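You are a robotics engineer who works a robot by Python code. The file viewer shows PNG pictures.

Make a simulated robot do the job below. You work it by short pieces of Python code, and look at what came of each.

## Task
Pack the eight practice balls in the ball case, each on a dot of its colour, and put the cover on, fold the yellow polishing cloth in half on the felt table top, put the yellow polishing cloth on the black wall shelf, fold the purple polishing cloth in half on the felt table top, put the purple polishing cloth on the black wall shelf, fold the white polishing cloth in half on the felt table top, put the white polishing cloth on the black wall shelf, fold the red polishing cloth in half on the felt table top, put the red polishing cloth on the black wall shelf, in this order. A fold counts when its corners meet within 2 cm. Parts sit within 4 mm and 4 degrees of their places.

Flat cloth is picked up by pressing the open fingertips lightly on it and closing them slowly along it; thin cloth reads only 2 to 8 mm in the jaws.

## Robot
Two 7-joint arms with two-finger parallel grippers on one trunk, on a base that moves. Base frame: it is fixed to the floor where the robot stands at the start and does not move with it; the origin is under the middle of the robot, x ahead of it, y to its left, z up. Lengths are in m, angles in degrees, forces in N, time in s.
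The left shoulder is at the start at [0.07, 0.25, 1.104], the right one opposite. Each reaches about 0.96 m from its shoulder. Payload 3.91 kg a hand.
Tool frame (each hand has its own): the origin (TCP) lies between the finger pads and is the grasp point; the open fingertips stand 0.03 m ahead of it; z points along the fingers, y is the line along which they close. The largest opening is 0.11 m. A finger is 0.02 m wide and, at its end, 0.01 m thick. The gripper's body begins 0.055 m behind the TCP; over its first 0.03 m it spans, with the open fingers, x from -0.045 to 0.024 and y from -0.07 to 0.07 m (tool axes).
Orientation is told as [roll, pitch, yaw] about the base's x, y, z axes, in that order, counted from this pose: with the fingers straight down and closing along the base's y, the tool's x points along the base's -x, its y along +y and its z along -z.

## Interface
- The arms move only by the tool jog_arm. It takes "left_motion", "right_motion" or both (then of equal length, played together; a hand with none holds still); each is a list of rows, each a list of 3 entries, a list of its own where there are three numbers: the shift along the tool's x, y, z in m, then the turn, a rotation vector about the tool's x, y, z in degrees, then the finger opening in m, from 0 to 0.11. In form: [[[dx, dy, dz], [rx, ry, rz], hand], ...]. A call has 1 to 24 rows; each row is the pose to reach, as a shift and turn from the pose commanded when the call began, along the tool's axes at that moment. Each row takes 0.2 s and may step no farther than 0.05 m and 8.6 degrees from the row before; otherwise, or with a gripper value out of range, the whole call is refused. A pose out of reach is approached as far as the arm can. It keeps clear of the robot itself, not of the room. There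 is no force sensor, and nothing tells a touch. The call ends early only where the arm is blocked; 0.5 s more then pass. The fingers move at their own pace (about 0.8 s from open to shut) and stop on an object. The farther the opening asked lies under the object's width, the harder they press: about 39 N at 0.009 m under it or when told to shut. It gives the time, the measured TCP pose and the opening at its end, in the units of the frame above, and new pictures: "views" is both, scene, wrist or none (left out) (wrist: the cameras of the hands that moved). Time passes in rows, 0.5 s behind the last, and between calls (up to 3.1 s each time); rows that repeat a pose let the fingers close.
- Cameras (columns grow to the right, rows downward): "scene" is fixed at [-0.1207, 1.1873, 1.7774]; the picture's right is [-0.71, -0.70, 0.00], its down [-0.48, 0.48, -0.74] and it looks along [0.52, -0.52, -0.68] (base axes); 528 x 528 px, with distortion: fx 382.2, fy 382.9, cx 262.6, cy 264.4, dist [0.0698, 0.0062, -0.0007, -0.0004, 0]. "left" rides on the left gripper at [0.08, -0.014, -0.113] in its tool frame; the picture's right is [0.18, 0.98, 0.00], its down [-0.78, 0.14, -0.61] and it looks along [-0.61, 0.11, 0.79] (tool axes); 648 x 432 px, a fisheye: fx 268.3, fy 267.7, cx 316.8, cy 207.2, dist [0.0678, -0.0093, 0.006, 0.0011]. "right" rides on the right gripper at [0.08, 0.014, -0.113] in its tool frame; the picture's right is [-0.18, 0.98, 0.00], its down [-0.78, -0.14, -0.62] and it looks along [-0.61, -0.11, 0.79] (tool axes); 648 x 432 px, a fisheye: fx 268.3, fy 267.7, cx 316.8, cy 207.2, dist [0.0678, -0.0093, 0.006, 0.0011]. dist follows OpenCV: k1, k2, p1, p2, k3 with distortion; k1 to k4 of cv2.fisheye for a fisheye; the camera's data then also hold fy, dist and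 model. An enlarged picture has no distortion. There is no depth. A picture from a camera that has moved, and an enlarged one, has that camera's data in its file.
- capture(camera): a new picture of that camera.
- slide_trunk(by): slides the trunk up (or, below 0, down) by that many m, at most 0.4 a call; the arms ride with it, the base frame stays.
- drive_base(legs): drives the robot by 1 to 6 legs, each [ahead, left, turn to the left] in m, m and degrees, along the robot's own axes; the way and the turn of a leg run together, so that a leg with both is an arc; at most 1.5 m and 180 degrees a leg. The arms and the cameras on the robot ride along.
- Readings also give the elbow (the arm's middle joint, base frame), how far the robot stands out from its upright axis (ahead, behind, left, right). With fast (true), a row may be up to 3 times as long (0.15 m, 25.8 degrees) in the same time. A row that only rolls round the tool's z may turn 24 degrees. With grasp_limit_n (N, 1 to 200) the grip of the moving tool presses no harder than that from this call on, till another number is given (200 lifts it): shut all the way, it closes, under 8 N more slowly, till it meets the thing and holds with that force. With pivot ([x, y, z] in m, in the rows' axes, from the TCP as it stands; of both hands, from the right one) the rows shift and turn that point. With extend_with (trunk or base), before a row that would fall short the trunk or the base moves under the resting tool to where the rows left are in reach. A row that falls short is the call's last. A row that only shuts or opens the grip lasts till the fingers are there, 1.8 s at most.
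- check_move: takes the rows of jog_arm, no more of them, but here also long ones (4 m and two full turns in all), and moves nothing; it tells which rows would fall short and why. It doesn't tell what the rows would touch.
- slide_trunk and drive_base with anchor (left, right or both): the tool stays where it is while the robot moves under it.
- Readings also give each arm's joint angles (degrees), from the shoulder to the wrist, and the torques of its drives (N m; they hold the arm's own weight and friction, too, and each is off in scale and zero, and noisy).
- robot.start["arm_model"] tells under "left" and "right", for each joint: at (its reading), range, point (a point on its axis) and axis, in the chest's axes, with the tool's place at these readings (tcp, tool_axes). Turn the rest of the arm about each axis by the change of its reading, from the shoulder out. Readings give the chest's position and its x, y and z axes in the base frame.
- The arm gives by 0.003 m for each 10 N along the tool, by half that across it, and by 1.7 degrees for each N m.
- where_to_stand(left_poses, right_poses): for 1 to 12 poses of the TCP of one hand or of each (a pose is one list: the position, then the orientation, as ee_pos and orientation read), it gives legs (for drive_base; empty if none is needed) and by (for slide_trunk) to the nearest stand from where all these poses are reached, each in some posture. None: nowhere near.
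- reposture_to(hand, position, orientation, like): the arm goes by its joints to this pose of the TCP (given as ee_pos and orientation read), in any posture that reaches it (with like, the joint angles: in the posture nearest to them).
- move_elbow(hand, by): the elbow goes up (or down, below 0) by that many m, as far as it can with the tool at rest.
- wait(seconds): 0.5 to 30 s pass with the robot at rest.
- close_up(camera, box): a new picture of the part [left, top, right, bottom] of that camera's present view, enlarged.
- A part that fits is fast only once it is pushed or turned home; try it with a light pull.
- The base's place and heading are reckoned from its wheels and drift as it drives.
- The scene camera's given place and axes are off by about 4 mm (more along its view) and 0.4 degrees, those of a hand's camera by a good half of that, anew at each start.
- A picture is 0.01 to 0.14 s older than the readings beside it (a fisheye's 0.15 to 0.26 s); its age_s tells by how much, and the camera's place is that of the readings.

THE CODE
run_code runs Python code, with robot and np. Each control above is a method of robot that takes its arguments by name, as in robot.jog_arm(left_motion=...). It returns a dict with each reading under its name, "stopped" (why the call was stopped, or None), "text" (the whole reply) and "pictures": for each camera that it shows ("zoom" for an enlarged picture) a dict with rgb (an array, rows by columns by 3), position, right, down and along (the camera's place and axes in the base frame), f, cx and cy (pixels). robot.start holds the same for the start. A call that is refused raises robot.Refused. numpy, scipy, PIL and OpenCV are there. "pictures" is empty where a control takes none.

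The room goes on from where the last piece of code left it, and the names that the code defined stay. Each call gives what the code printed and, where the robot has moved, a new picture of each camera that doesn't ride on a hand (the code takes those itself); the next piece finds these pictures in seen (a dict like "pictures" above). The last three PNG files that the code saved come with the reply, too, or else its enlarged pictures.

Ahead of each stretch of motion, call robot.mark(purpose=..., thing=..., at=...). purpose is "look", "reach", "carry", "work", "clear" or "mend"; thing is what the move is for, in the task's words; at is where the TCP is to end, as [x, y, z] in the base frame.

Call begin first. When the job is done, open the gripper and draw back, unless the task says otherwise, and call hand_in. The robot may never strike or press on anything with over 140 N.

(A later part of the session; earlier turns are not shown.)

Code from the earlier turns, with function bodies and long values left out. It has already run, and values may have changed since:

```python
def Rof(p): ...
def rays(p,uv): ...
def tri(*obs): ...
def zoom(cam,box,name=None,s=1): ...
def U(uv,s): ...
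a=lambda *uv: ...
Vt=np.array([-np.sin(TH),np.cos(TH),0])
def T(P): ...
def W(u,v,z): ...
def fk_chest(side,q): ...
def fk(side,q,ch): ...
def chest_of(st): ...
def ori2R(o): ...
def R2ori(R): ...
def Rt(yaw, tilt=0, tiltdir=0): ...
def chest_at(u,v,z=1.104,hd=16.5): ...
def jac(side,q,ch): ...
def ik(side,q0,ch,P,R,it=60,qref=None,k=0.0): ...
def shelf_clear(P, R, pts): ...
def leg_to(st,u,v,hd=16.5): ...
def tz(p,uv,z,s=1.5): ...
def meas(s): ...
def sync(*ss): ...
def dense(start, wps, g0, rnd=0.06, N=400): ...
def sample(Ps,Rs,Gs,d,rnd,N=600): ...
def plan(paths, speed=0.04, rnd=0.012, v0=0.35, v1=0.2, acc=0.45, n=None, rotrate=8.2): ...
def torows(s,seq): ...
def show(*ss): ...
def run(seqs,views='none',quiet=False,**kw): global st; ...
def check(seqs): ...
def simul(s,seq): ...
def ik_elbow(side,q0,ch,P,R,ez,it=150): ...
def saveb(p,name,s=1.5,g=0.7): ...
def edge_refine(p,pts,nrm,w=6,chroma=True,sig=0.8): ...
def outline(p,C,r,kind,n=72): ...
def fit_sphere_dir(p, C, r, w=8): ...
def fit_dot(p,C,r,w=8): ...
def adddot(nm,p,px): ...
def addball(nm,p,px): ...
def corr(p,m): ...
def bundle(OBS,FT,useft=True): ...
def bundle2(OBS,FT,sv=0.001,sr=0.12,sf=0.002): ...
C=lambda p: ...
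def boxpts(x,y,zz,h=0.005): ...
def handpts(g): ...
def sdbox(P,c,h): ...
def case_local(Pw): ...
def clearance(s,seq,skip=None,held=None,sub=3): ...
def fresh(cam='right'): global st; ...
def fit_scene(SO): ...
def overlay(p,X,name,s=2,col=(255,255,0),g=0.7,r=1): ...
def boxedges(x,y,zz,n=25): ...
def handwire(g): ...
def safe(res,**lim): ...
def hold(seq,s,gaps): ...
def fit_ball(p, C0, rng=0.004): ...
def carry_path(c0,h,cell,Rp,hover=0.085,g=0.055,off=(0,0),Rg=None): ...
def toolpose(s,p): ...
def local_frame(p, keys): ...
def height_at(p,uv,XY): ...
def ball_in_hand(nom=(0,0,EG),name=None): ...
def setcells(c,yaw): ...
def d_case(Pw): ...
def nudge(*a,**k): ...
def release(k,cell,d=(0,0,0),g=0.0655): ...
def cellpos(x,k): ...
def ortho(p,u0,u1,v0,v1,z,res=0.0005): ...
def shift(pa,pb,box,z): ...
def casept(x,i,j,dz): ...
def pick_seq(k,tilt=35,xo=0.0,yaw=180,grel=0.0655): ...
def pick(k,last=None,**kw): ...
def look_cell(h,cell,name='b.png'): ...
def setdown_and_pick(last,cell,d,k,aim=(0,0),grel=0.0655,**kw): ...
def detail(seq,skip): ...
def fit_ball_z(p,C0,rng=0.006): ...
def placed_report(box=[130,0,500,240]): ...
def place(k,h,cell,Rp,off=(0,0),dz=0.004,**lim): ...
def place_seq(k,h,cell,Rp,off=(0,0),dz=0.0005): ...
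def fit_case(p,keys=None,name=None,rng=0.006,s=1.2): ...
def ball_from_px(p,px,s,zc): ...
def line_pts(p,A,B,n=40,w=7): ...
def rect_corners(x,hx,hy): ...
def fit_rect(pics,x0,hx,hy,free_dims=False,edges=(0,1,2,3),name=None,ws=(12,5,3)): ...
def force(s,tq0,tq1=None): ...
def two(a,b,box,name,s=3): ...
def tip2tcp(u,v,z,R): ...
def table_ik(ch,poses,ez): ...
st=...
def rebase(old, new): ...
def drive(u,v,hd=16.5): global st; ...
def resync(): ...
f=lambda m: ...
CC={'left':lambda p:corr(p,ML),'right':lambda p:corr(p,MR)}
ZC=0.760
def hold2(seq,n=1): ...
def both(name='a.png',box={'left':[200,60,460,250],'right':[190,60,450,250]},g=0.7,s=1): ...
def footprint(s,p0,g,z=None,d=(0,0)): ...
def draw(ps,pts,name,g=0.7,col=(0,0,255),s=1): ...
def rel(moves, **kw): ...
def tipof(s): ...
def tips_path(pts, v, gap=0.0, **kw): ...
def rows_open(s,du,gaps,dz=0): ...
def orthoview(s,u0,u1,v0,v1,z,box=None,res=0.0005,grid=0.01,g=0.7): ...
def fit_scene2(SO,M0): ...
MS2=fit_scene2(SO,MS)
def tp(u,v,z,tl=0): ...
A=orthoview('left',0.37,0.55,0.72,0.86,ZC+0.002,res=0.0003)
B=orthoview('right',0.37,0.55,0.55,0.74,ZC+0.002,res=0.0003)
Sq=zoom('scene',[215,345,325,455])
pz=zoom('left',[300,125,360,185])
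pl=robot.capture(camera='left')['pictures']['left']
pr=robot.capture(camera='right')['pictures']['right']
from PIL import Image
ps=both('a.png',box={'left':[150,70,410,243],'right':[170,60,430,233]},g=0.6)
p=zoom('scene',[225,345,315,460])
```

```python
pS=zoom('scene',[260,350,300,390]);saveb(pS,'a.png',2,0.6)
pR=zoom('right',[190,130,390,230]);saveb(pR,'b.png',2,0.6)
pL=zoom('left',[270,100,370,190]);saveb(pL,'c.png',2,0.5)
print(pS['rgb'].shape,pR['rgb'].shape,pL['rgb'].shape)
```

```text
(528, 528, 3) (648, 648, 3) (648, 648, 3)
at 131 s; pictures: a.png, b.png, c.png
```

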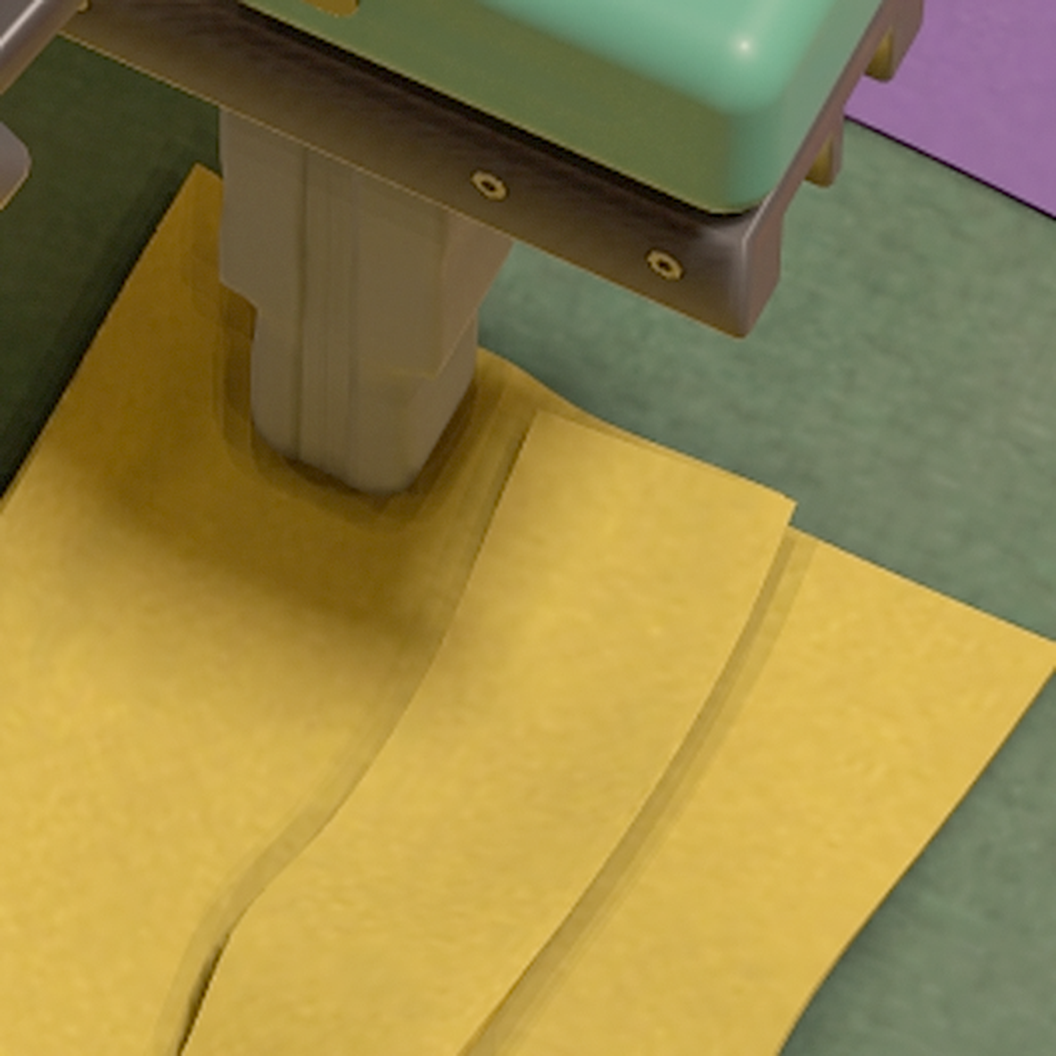

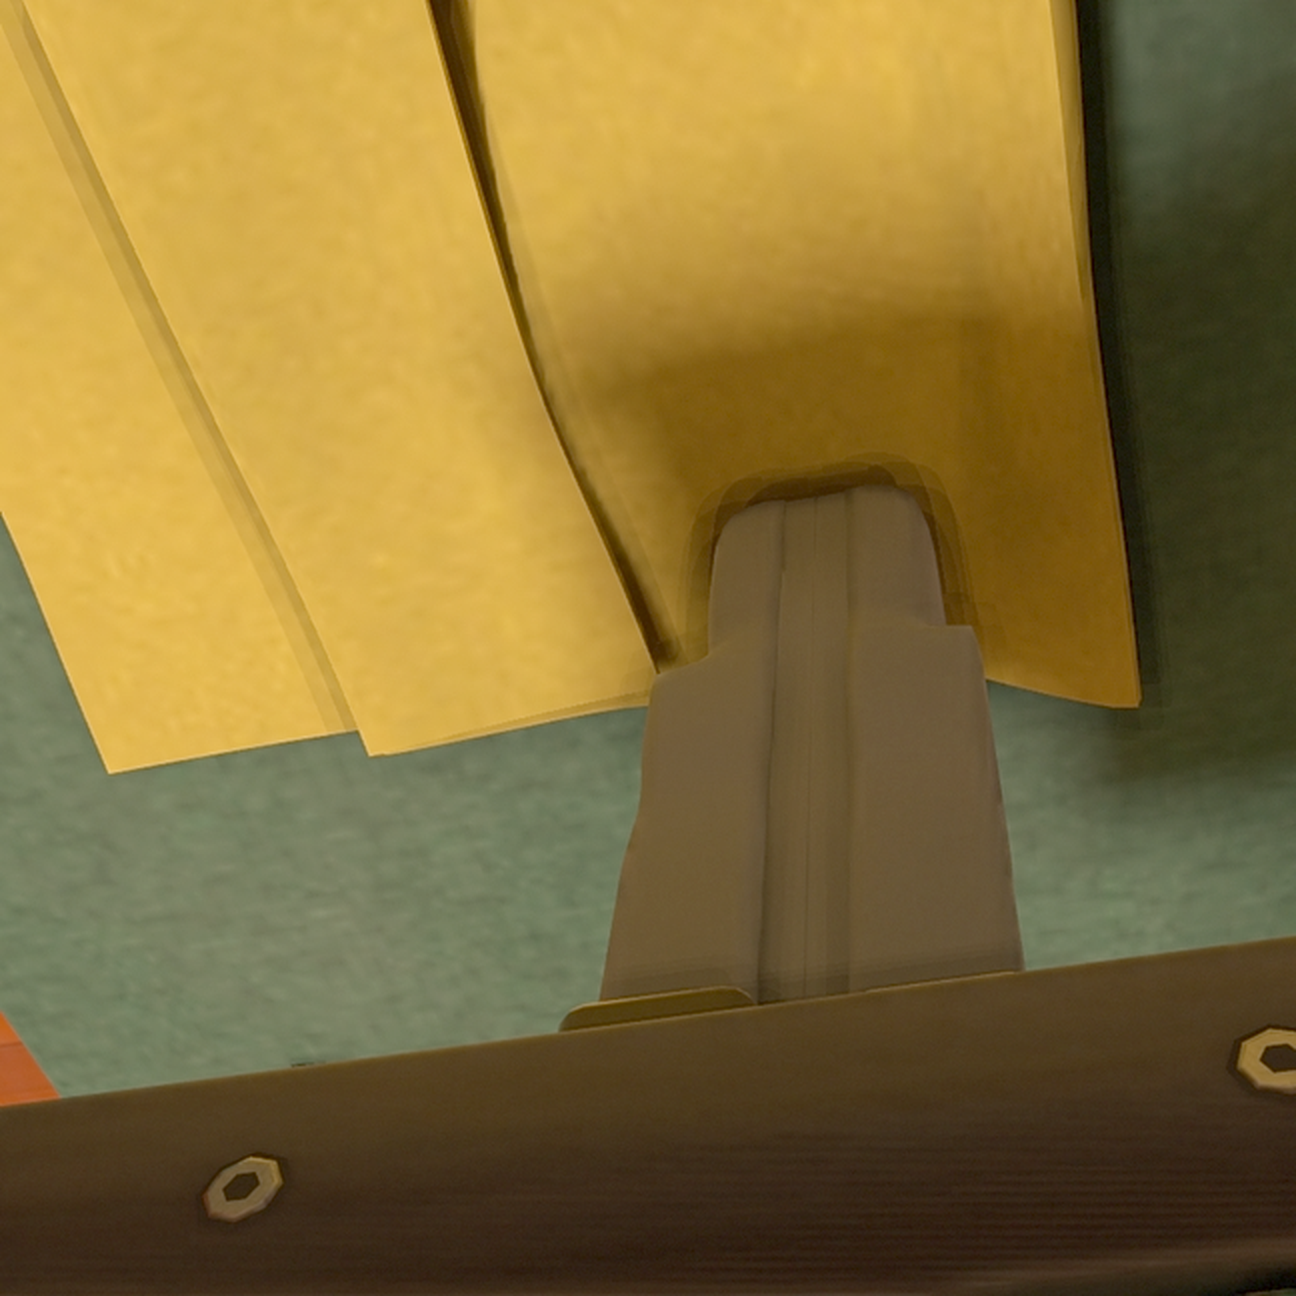

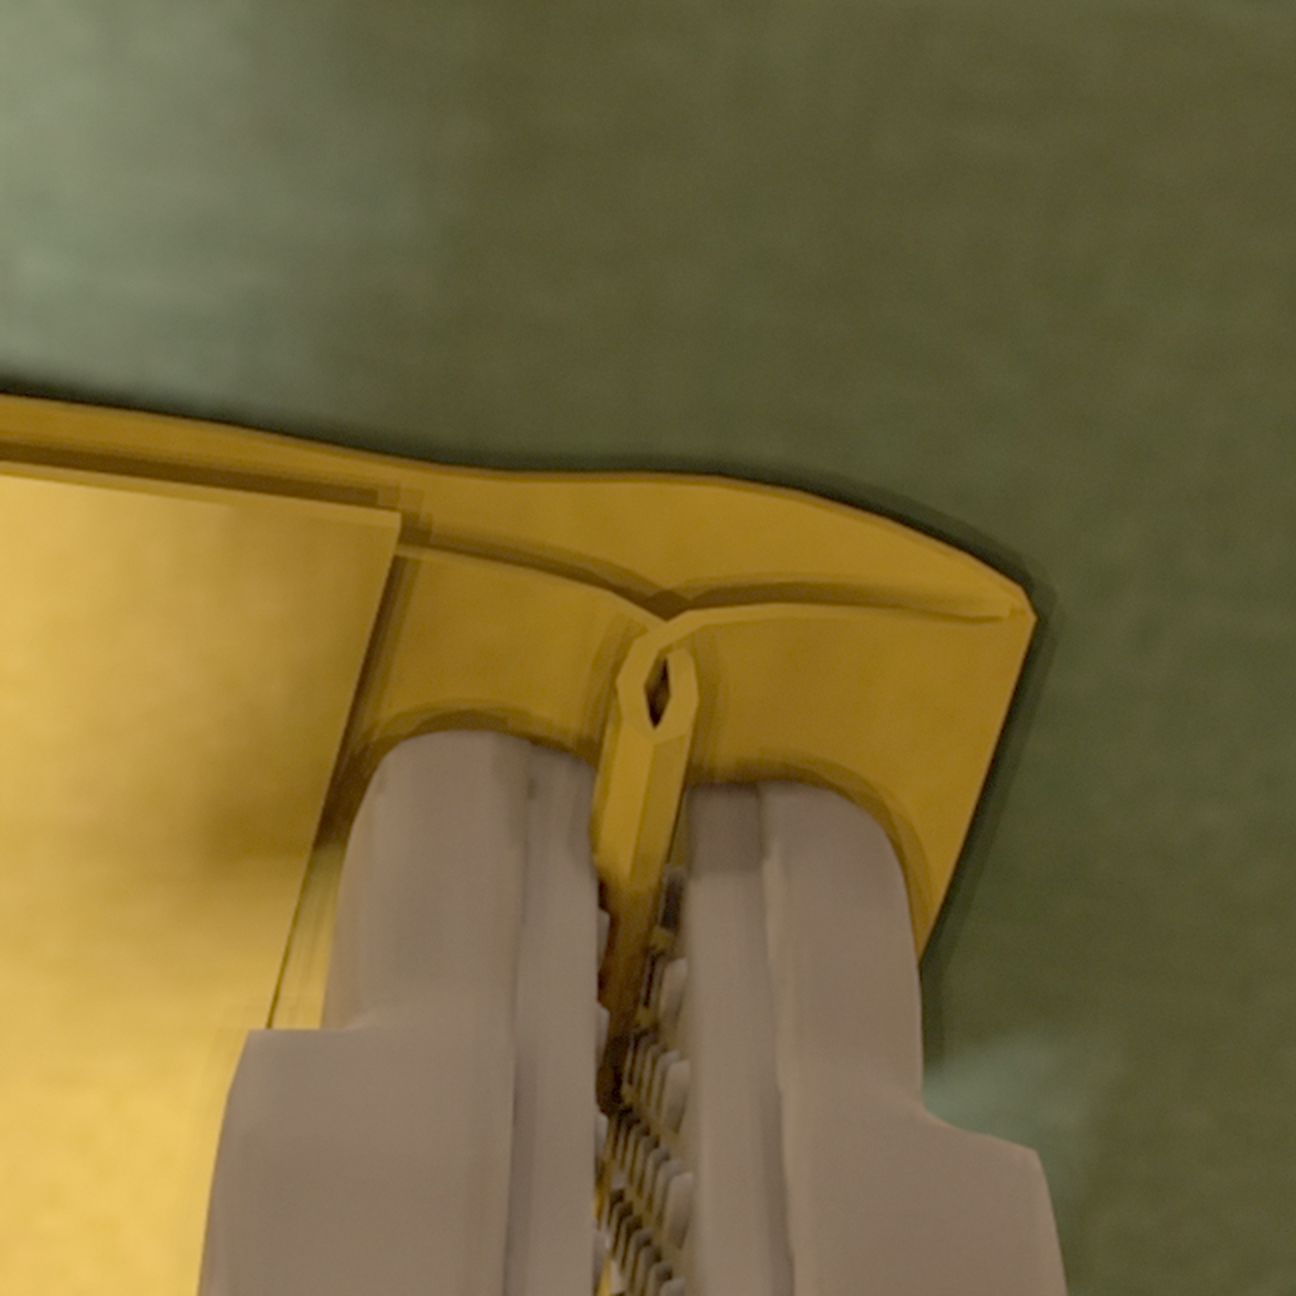

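```python
np.set_printoptions(precision=4,suppress=True)
S=corr(pS,MS2);Rr=CC['right'](pR);L=CC['left'](pL)
for n,a,b in [('near',(1062,647),(108,772)),('hemfold',(797,502),(370,755)),('hemcorner',(538,412),(662,682)),('crease',(195,165),(1140,707))]:
    X,e=tri((S,U(a,2)),(Rr,U(b,2)));print(n,T(X)[0],e,'onz',tz(S,a,0.761,2)[0],tz(Rr,b,0.761,2)[0])
def onv(p,uv,v):
    d=rays(p,uv);o=np.array(p['position']);t=(v-o@Vt)/(d@Vt);return T(o+d*t[:,None])
for n,a in [('bottom edge',(0,395)),('bottom edge',(460,468)),('bottom edge',(720,475)),('crease',(1033,612)),('tent base',(668,622)),('apex',(655,738)),('hemcorner',(400,512)),('top',(400,548))]:
    print(n,tz(L,a,0.761,2)[0],onv(L,U(a,2),0.829)[0],onv(L,U(a,2),0.825)[0])
```

```text
near [0.4108 0.5871 0.7609] [0.0006, 0.0006] onz [0.4109 0.5864 0.761 ] [0.4111 0.5879 0.761 ]
hemfold [0.4434 0.5887 0.7683] [0.0007, 0.0007] onz [0.4451 0.5837 0.761 ] [0.4401 0.5849 0.761 ]
hemcorner [0.4749 0.5909 0.7665] [0.0006, 0.0006] onz [0.4764 0.587  0.761 ] [0.4737 0.5883 0.761 ]
crease [0.5218 0.5854 0.7754] [0.0006, 0.0006] onz [0.5265 0.5762 0.761 ] [0.5232 0.576  0.761 ]
bottom edge [0.462  0.8311 0.761 ] [0.4614 0.829  0.7557] [0.4602 0.825  0.7457]
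bottom edge [0.4822 0.8314 0.761 ] [0.4824 0.829  0.7548] [0.4827 0.825  0.7447]
bottom edge [0.4936 0.8332 0.761 ] [0.4948 0.829  0.7501] [0.4959 0.825  0.7396]
crease [0.5089 0.8294 0.761 ] [0.5091 0.829  0.7599] [0.5113 0.825  0.7502]
tent base [0.4927 0.826  0.761 ] [0.492  0.829  0.7679] [0.4929 0.825  0.7587]
apex [0.4932 0.8202 0.761 ] [0.4912 0.829  0.7794] [0.4921 0.825  0.771 ]
hemcorner [0.4799 0.829  0.761 ] [0.4799 0.829  0.7611] [0.48   0.825  0.7514]
top [0.4801 0.8273 0.761 ] [0.4801 0.829  0.765 ] [0.4802 0.825  0.7556]
at 131 s; pictures: none, as the robot has not moved
```

```python
robot.mark(purpose='mend',thing='yellow polishing cloth',at=list(W(0.505,0.81,0.815)))
gl=np.linspace(0.0025,0.036,8)[1:]
gr=[0,0,0,0.004,0.008,0.012,0.016]
ml=[((-0.0035*(i+1)/7,0,0),float(g)) for i,g in enumerate(gl)]
mr=[((-g/2,0,0),float(g)) for g in gr]
ml+=[ml[-1],((-0.0035,0,0.010),0.036),((0.003,0,0.023),0.030),((0.012,0,0.026),0.026),((0.012,0,0.026),0.026)]
mr+=[mr[-1],((-0.008,0,0.010),0.016),((0.001,0,0.023),0.022),((0.012,0,0.026),0.026),((0.012,0,0.026),0.026)]
rel({'left':ml,'right':mr})
ps=both('a.png',box={'left':[150,50,410,223],'right':[170,60,430,233]},g=0.6)
pS=zoom('scene',[225,345,315,460]);saveb(pS,'b.png',2,0.6)
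```

```text
left t 133.6 uvz [0.5041 0.8111 0.8173] err mm [ 1.6 -0.9  1. ] deg 0.24 gap 0.0266 q [65.4, 30.0, -97.5, 100.0, 64.6, -74.8, -16.2] elbow [0.383 1.149 1.114] chest z 1.2629
right t 133.6 uvz [0.5034 0.5972 0.8171] err mm [-0.1  0.2  1.2] deg 0.46 gap 0.026 q [82.6, 28.5, -120.6, 102.1, -105.8, 58.1, -9.4] elbow [0.43  0.289 1.205] chest z 1.2629
at 134 s; pictures: scene, a.png, b.png
```

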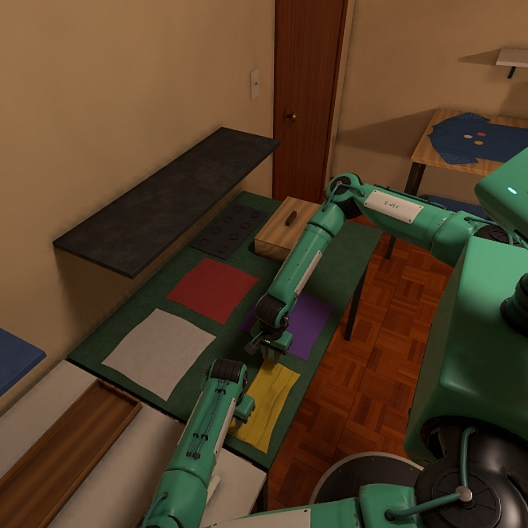

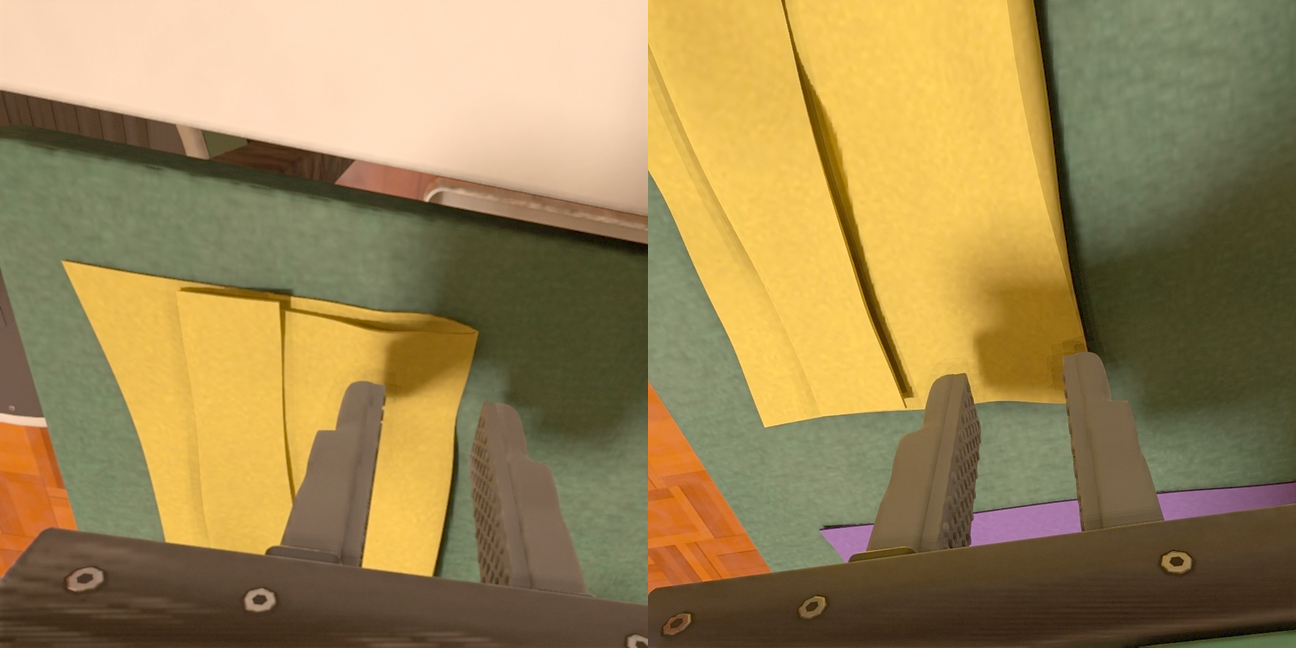

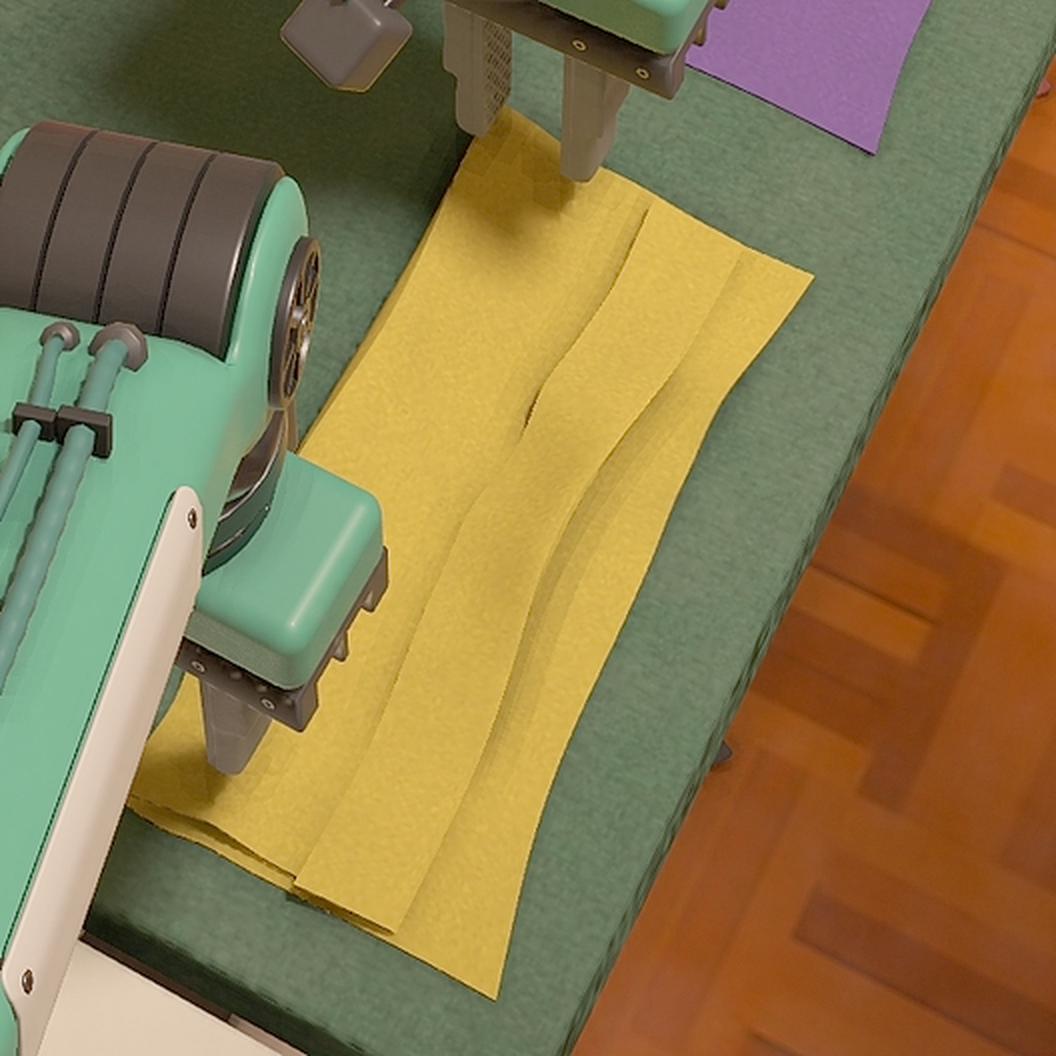

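```python
S=corr(pS,MS2);L=CC['left'](ps['left']);Rr=CC['right'](ps['right'])
for n,a,b in [('near',(815,273),(765-648,427)),('hemfold',(743,248),(817-648,417)),('hemcorner',(648,207),(906-648,407))]:
    X,e=tri((S,U(a,2)),(Rr,b));print('R',n,T(X)[0],e,'onz',tz(S,a,0.761,2)[0],tz(Rr,b,0.761,1)[0])
for n,a,b in [('near',(497,998),(63,261)),('hemfold',(397,932),(179,291)),('hemcorner',(295,886),(281,301))]:
    X,e=tri((S,U(a,2)),(L,b));print('L',n,T(X)[0],e,'onz',tz(S,a,0.761,2)[0],tz(L,b,0.761,1)[0])
for b in [(477,331),(430,314),(385,331),(458,410),(445,520)]:
    print('L',b,tz(L,b,0.761,1)[0],tz(L,b,0.775,1)[0])
for b in [(1086-648,350),(1060-648,235),(1033-648,0),(1005-648,0)]:
    print('R',b,tz(Rr,b,0.761,1)[0],tz(Rr,b,0.775,1)[0])
print(tz(S,(505,105),0.761,2),tz(S,(505,105),0.775,2))
pL=zoom('left',[260,100,370,210]);saveb(pL,'a.png',2,0.5)
pR=zoom('right',[280,100,390,210]);saveb(pR,'b.png',2,0.5)
```

```text
R near [0.4109 0.5856 0.7602] [0.0008, 0.0008] onz [0.4107 0.5852 0.761 ] [0.4117 0.5869 0.761 ]
R hemfold [0.4336 0.5902 0.7656] [0.0003, 0.0003] onz [0.4346 0.5878 0.761 ] [0.4312 0.5875 0.761 ]
R hemcorner [0.4657 0.5919 0.7693] [0.0014, 0.0014] onz [0.4677 0.5887 0.761 ] [0.4627 0.5859 0.761 ]
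L near [0.3962 0.8294 0.763 ] [0.0005, 0.0005] onz [0.3966 0.8282 0.761 ] [0.3952 0.8292 0.761 ]
L hemfold [0.4282 0.8274 0.7648] [0.0004, 0.0004] onz [0.429  0.8257 0.761 ] [0.4267 0.8264 0.761 ]
L hemcorner [0.4579 0.8314 0.7694] [0.0003, 0.0003] onz [0.4599 0.8281 0.761 ] [0.4562 0.8287 0.761 ]
L (477, 331) [0.5155 0.8301 0.761 ] [0.5133 0.835  0.775 ]
L (430, 314) [0.5004 0.8327 0.761 ] [0.4995 0.8373 0.775 ]
L (385, 331) [0.4877 0.8251 0.761 ] [0.4879 0.8305 0.775 ]
L (458, 410) [0.5154 0.8026 0.761 ] [0.5132 0.8098 0.775 ]
L (445, 520) [0.5203 0.7547 0.761 ] [0.5178 0.7659 0.775 ]
R (438, 350) [0.5256 0.5959 0.761 ] [0.525  0.6025 0.775 ]
R (412, 235) [0.522  0.6319 0.761 ] [0.5217 0.6355 0.775 ]
R (385, 0) [0.5227 0.6834 0.761 ] [0.5223 0.6828 0.775 ]
R (357, 0) [0.5164 0.6845 0.761 ] [0.5166 0.6838 0.775 ]
[[0.5259 0.5764 0.761 ]] [[0.5217 0.5847 0.775 ]]
at 134 s; pictures: a.png, b.png
```

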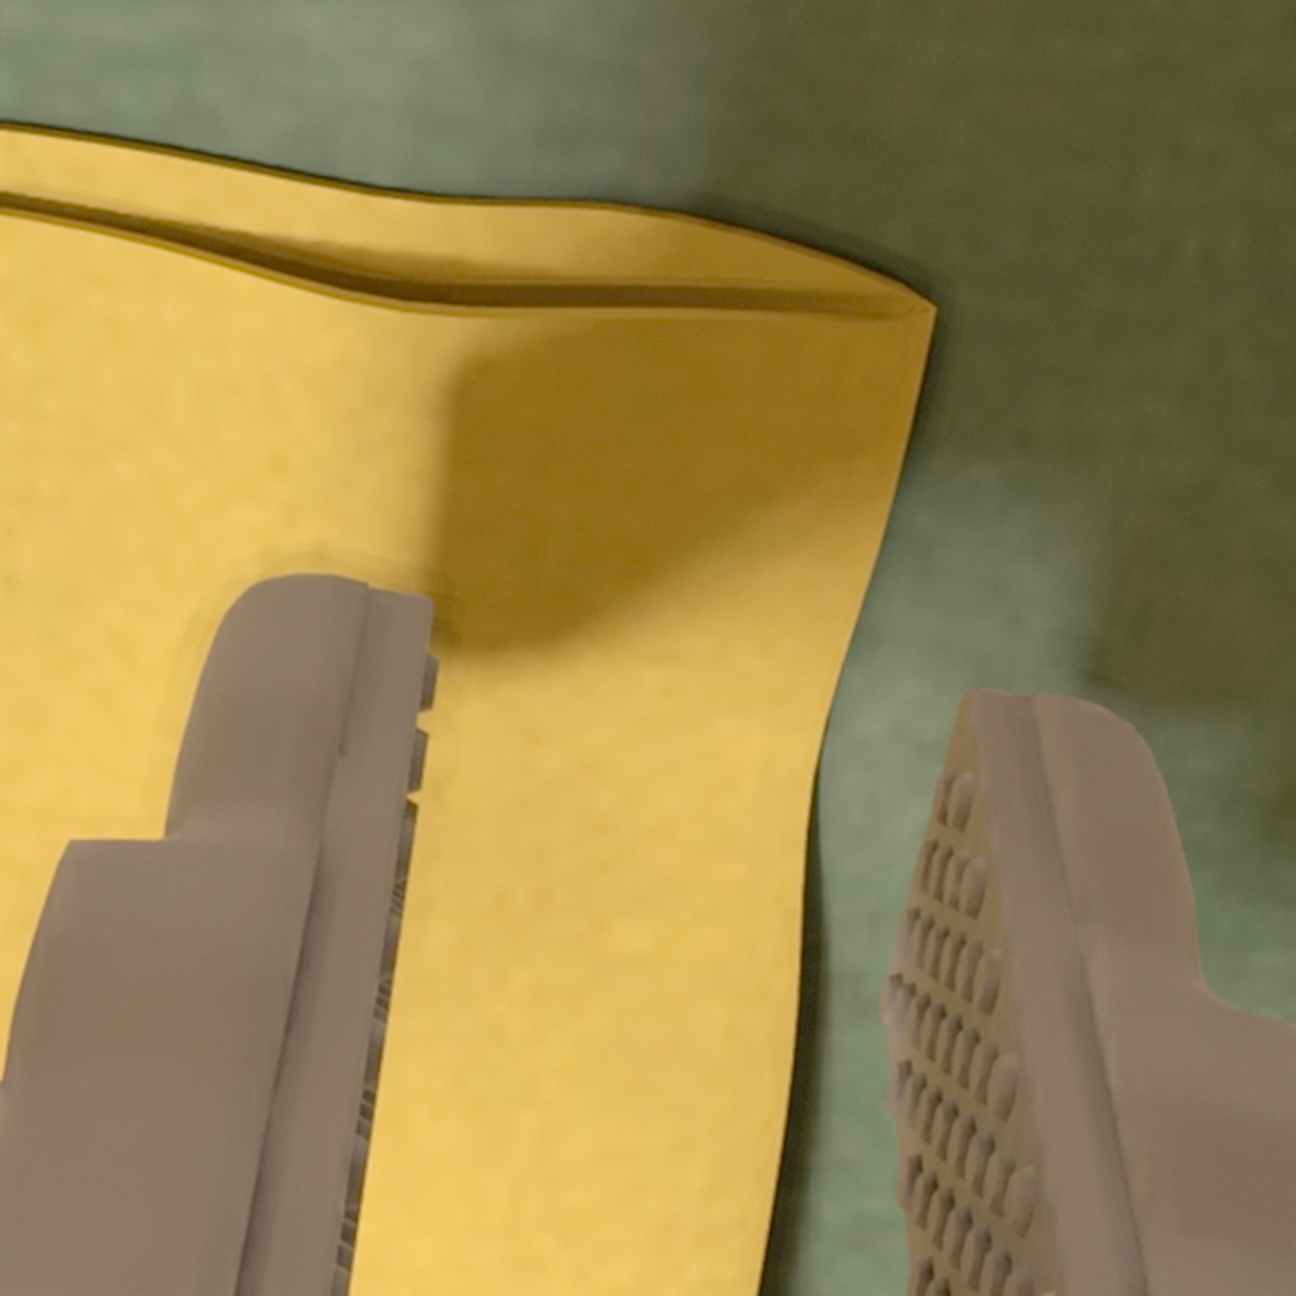

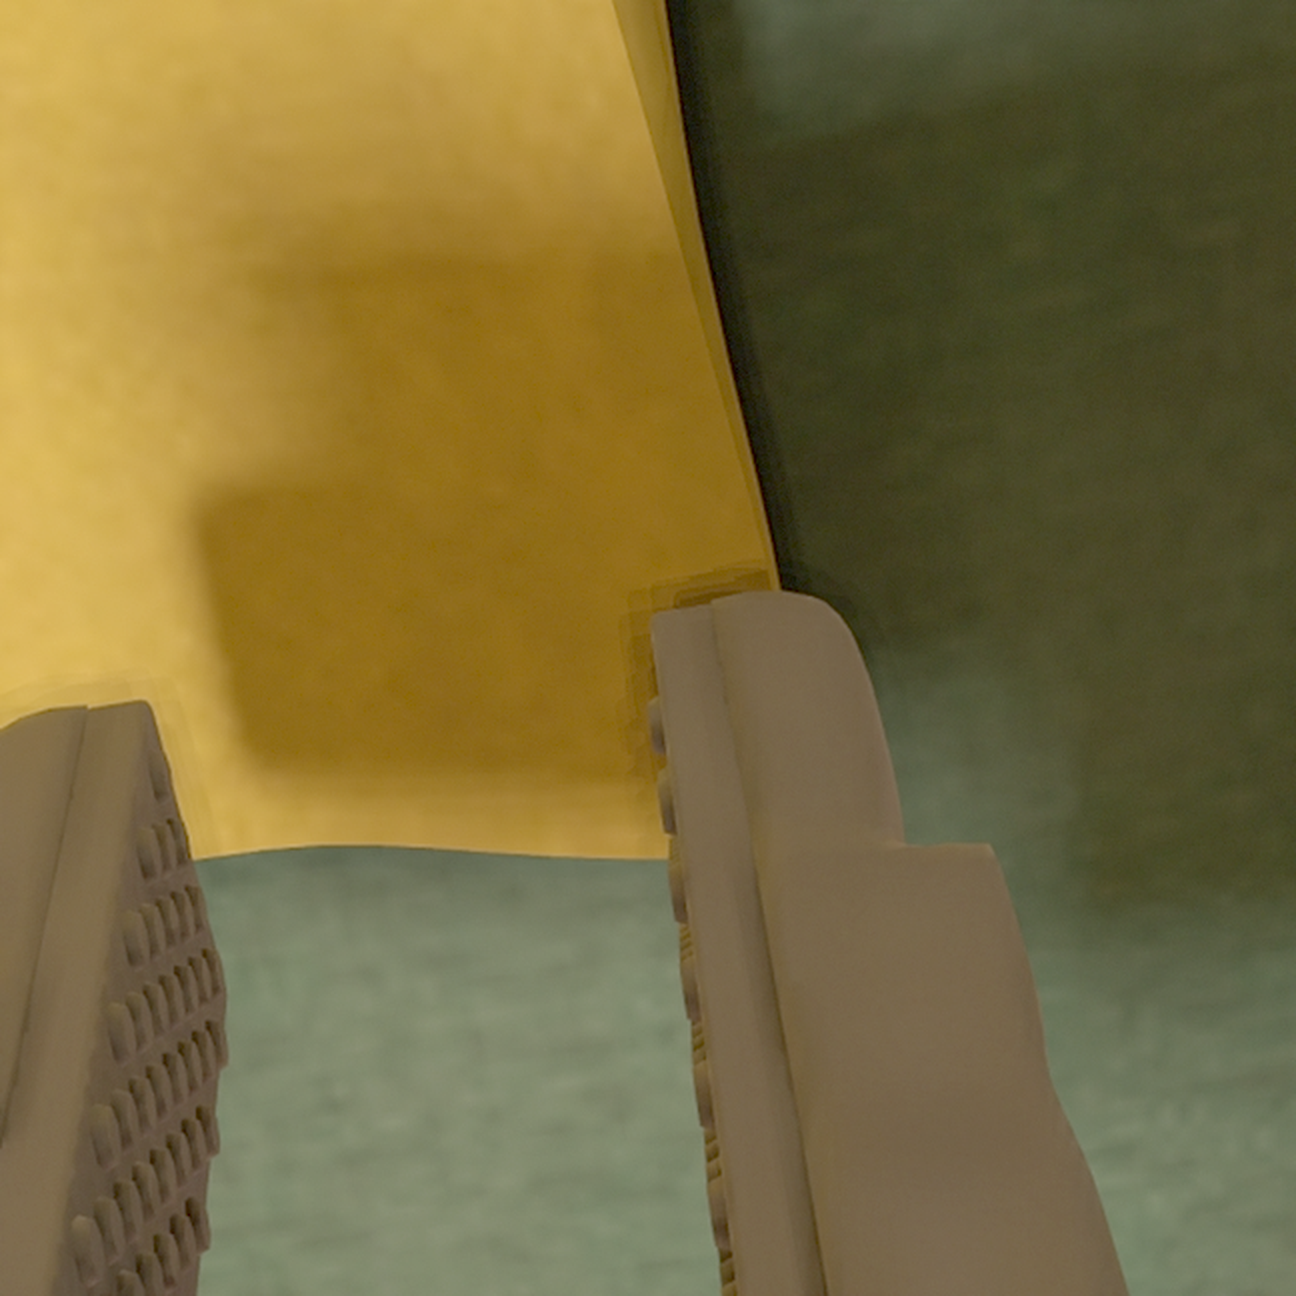

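```python
robot.mark(purpose='mend',thing='yellow polishing cloth',at=list(W(0.513,0.811,0.791)))
TQ={s:np.array(st[s+'_joint torques']) for s in('left','right')}
def rowsfor(u,v,lst):
    return [(*tp(u+du,v,z,tl),g) for du,z,tl,g in lst]
lst=[(-0.002,0.784,-3,0.022),(0,0.778,-5,0.019),(0,0.771,-5,0.019),(0,0.765,-5,0.019),(0,0.7615,-5,0.019),(0,0.7603,-5,0.019),(0,0.7603,-5,0.019)]
seq={'left':rowsfor(0.5115,0.812,lst),'right':rowsfor(0.5190,0.600,lst)}
run(seq)
for s in seq: force(s,TQ[s]);P,R=meas(s);print(T(P+R[:,2]*0.03))
pL=zoom('left',[260,100,370,210]);pR=zoom('right',[250,100,360,210])
saveb(pL,'a.png',1.5,0.5);saveb(pR,'b.png',1.5,0.5)
pS=zoom('scene',[255,345,300,390]);saveb(pS,'c.png',1.5,0.6)
```

```text
left t 135.1 uvz [0.5152 0.8112 0.7905] err mm [ 1.1 -0.8  0.3] deg 0.33 gap 0.0191 q [63.7, 27.6, -96.9, 92.4, 69.3, -74.4, -22.1] elbow [0.389 1.132 1.104] chest z 1.263
right t 135.1 uvz [0.5207 0.5998 0.7909] err mm [-0.9 -0.2  0.7] deg 0.37 gap 0.0191 q [79.6, 26.0, -119.3, 93.4, -98.2, 58.5, -17.9] elbow [0.431 0.308 1.187] chest z 1.263
left dtq [-1.43 -0.63 -1.15 -1.23  0.09 -0.12 -0.1 ] F(uvz) [-1.6  1.5  5.3]
[[0.5127 0.8111 0.7606]]
right dtq [-0.17  0.05 -0.57 -0.52  0.16  0.13 -0.05] F(uvz) [-0.6  0.3  1.3]
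[[0.5182 0.5999 0.761 ]]
at 135 s; pictures: scene, a.png, b.png, c.png
```

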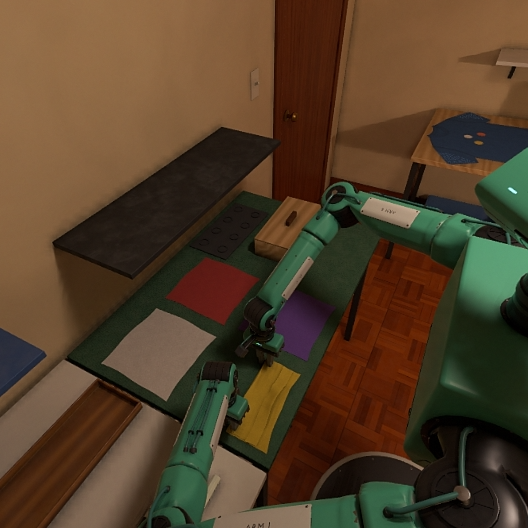

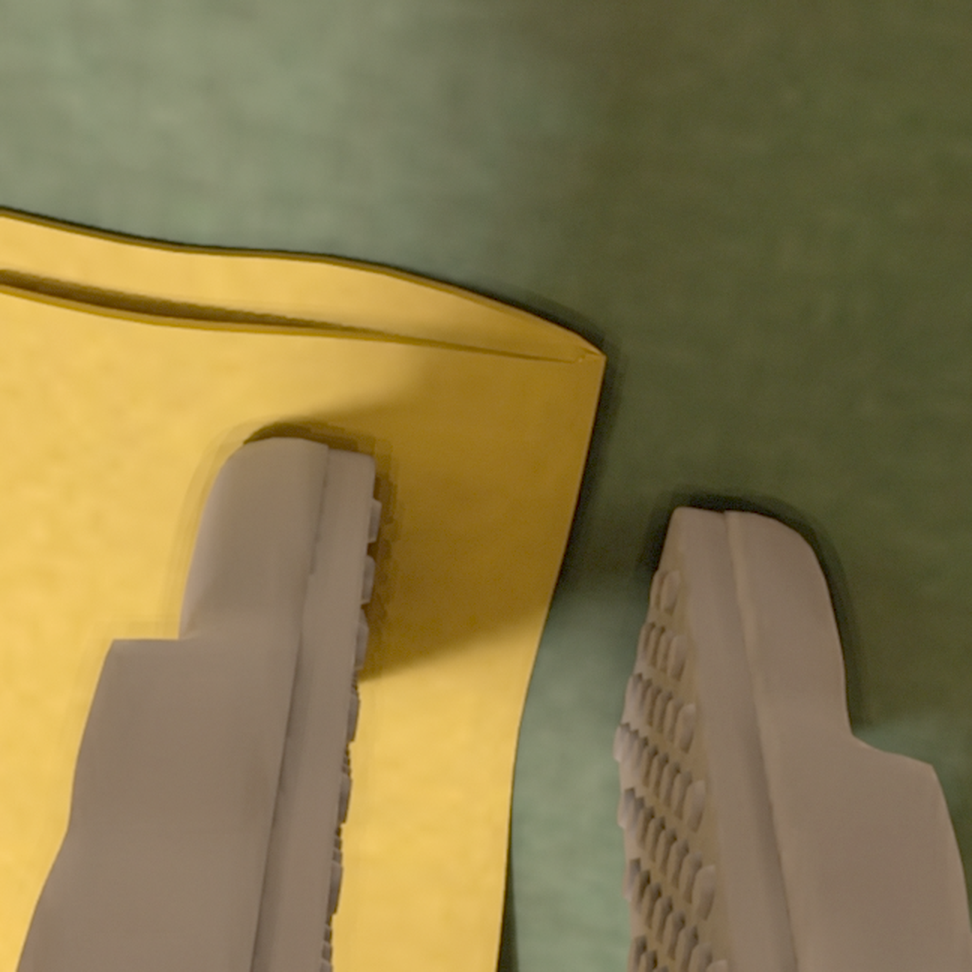

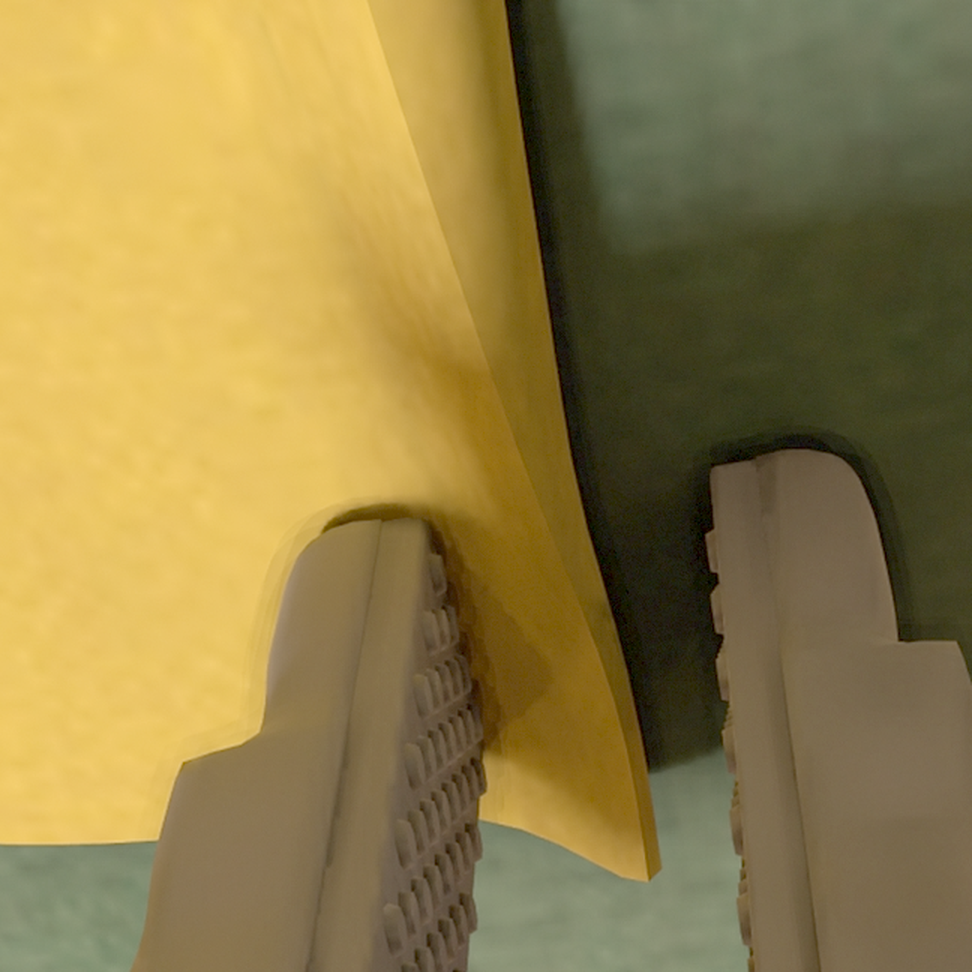

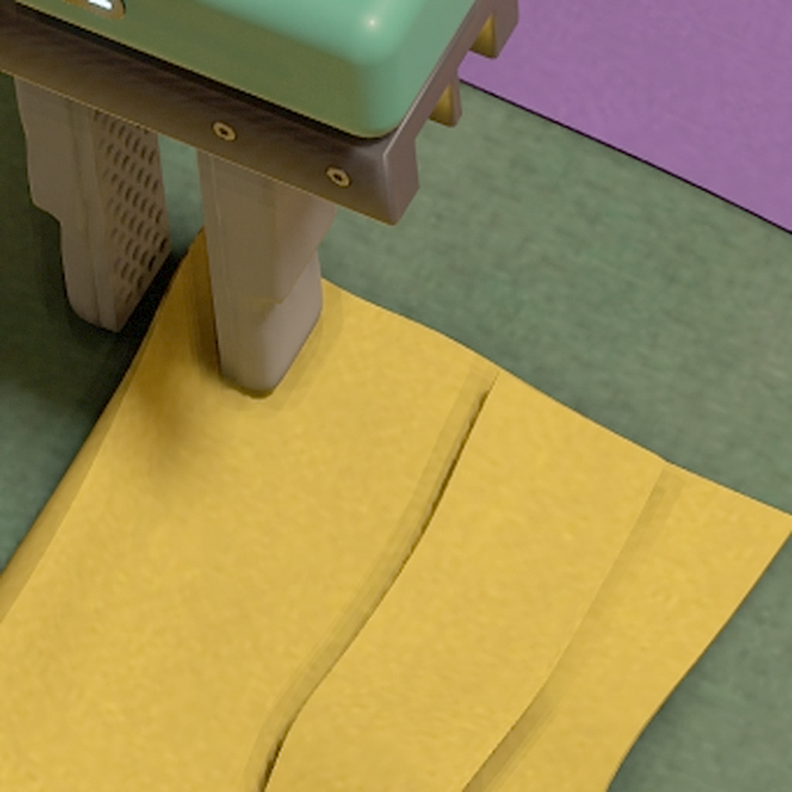

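```python
ml=[((-0.002*min(i+1,4),0,-0.0008),0.019) for i in range(6)]
mr=[((0.0005,0,-0.0003),g) for g in (0.015,0.011,0.007,0.003,0.0,0.0)]
rel({'left':ml,'right':mr})
pL=zoom('left',[260,100,370,210]);pR=zoom('right',[250,100,360,210])
saveb(pL,'a.png',1.5,0.5);saveb(pR,'b.png',1.5,0.5)
pS=zoom('scene',[225,345,315,460]);saveb(pS,'c.png',2,0.6)
```

```text
left t 136.9 uvz [0.508  0.8121 0.7914] err mm [1.8 0.1 2. ] deg 0.42 gap 0.0189 q [63.5, 28.0, -97.1, 93.7, 68.6, -74.5, -21.1] elbow [0.385 1.134 1.101] chest z 1.2629
right t 136.9 uvz [0.5219 0.6007 0.7931] err mm [-0.2  0.7  3.2] deg 0.22 gap 0.0024 q [79.5, 25.9, -119.2, 93.0, -97.6, 58.8, -18.6] elbow [0.433 0.307 1.186] chest z 1.2629
at 137 s; pictures: scene, a.png, b.png, c.png
```

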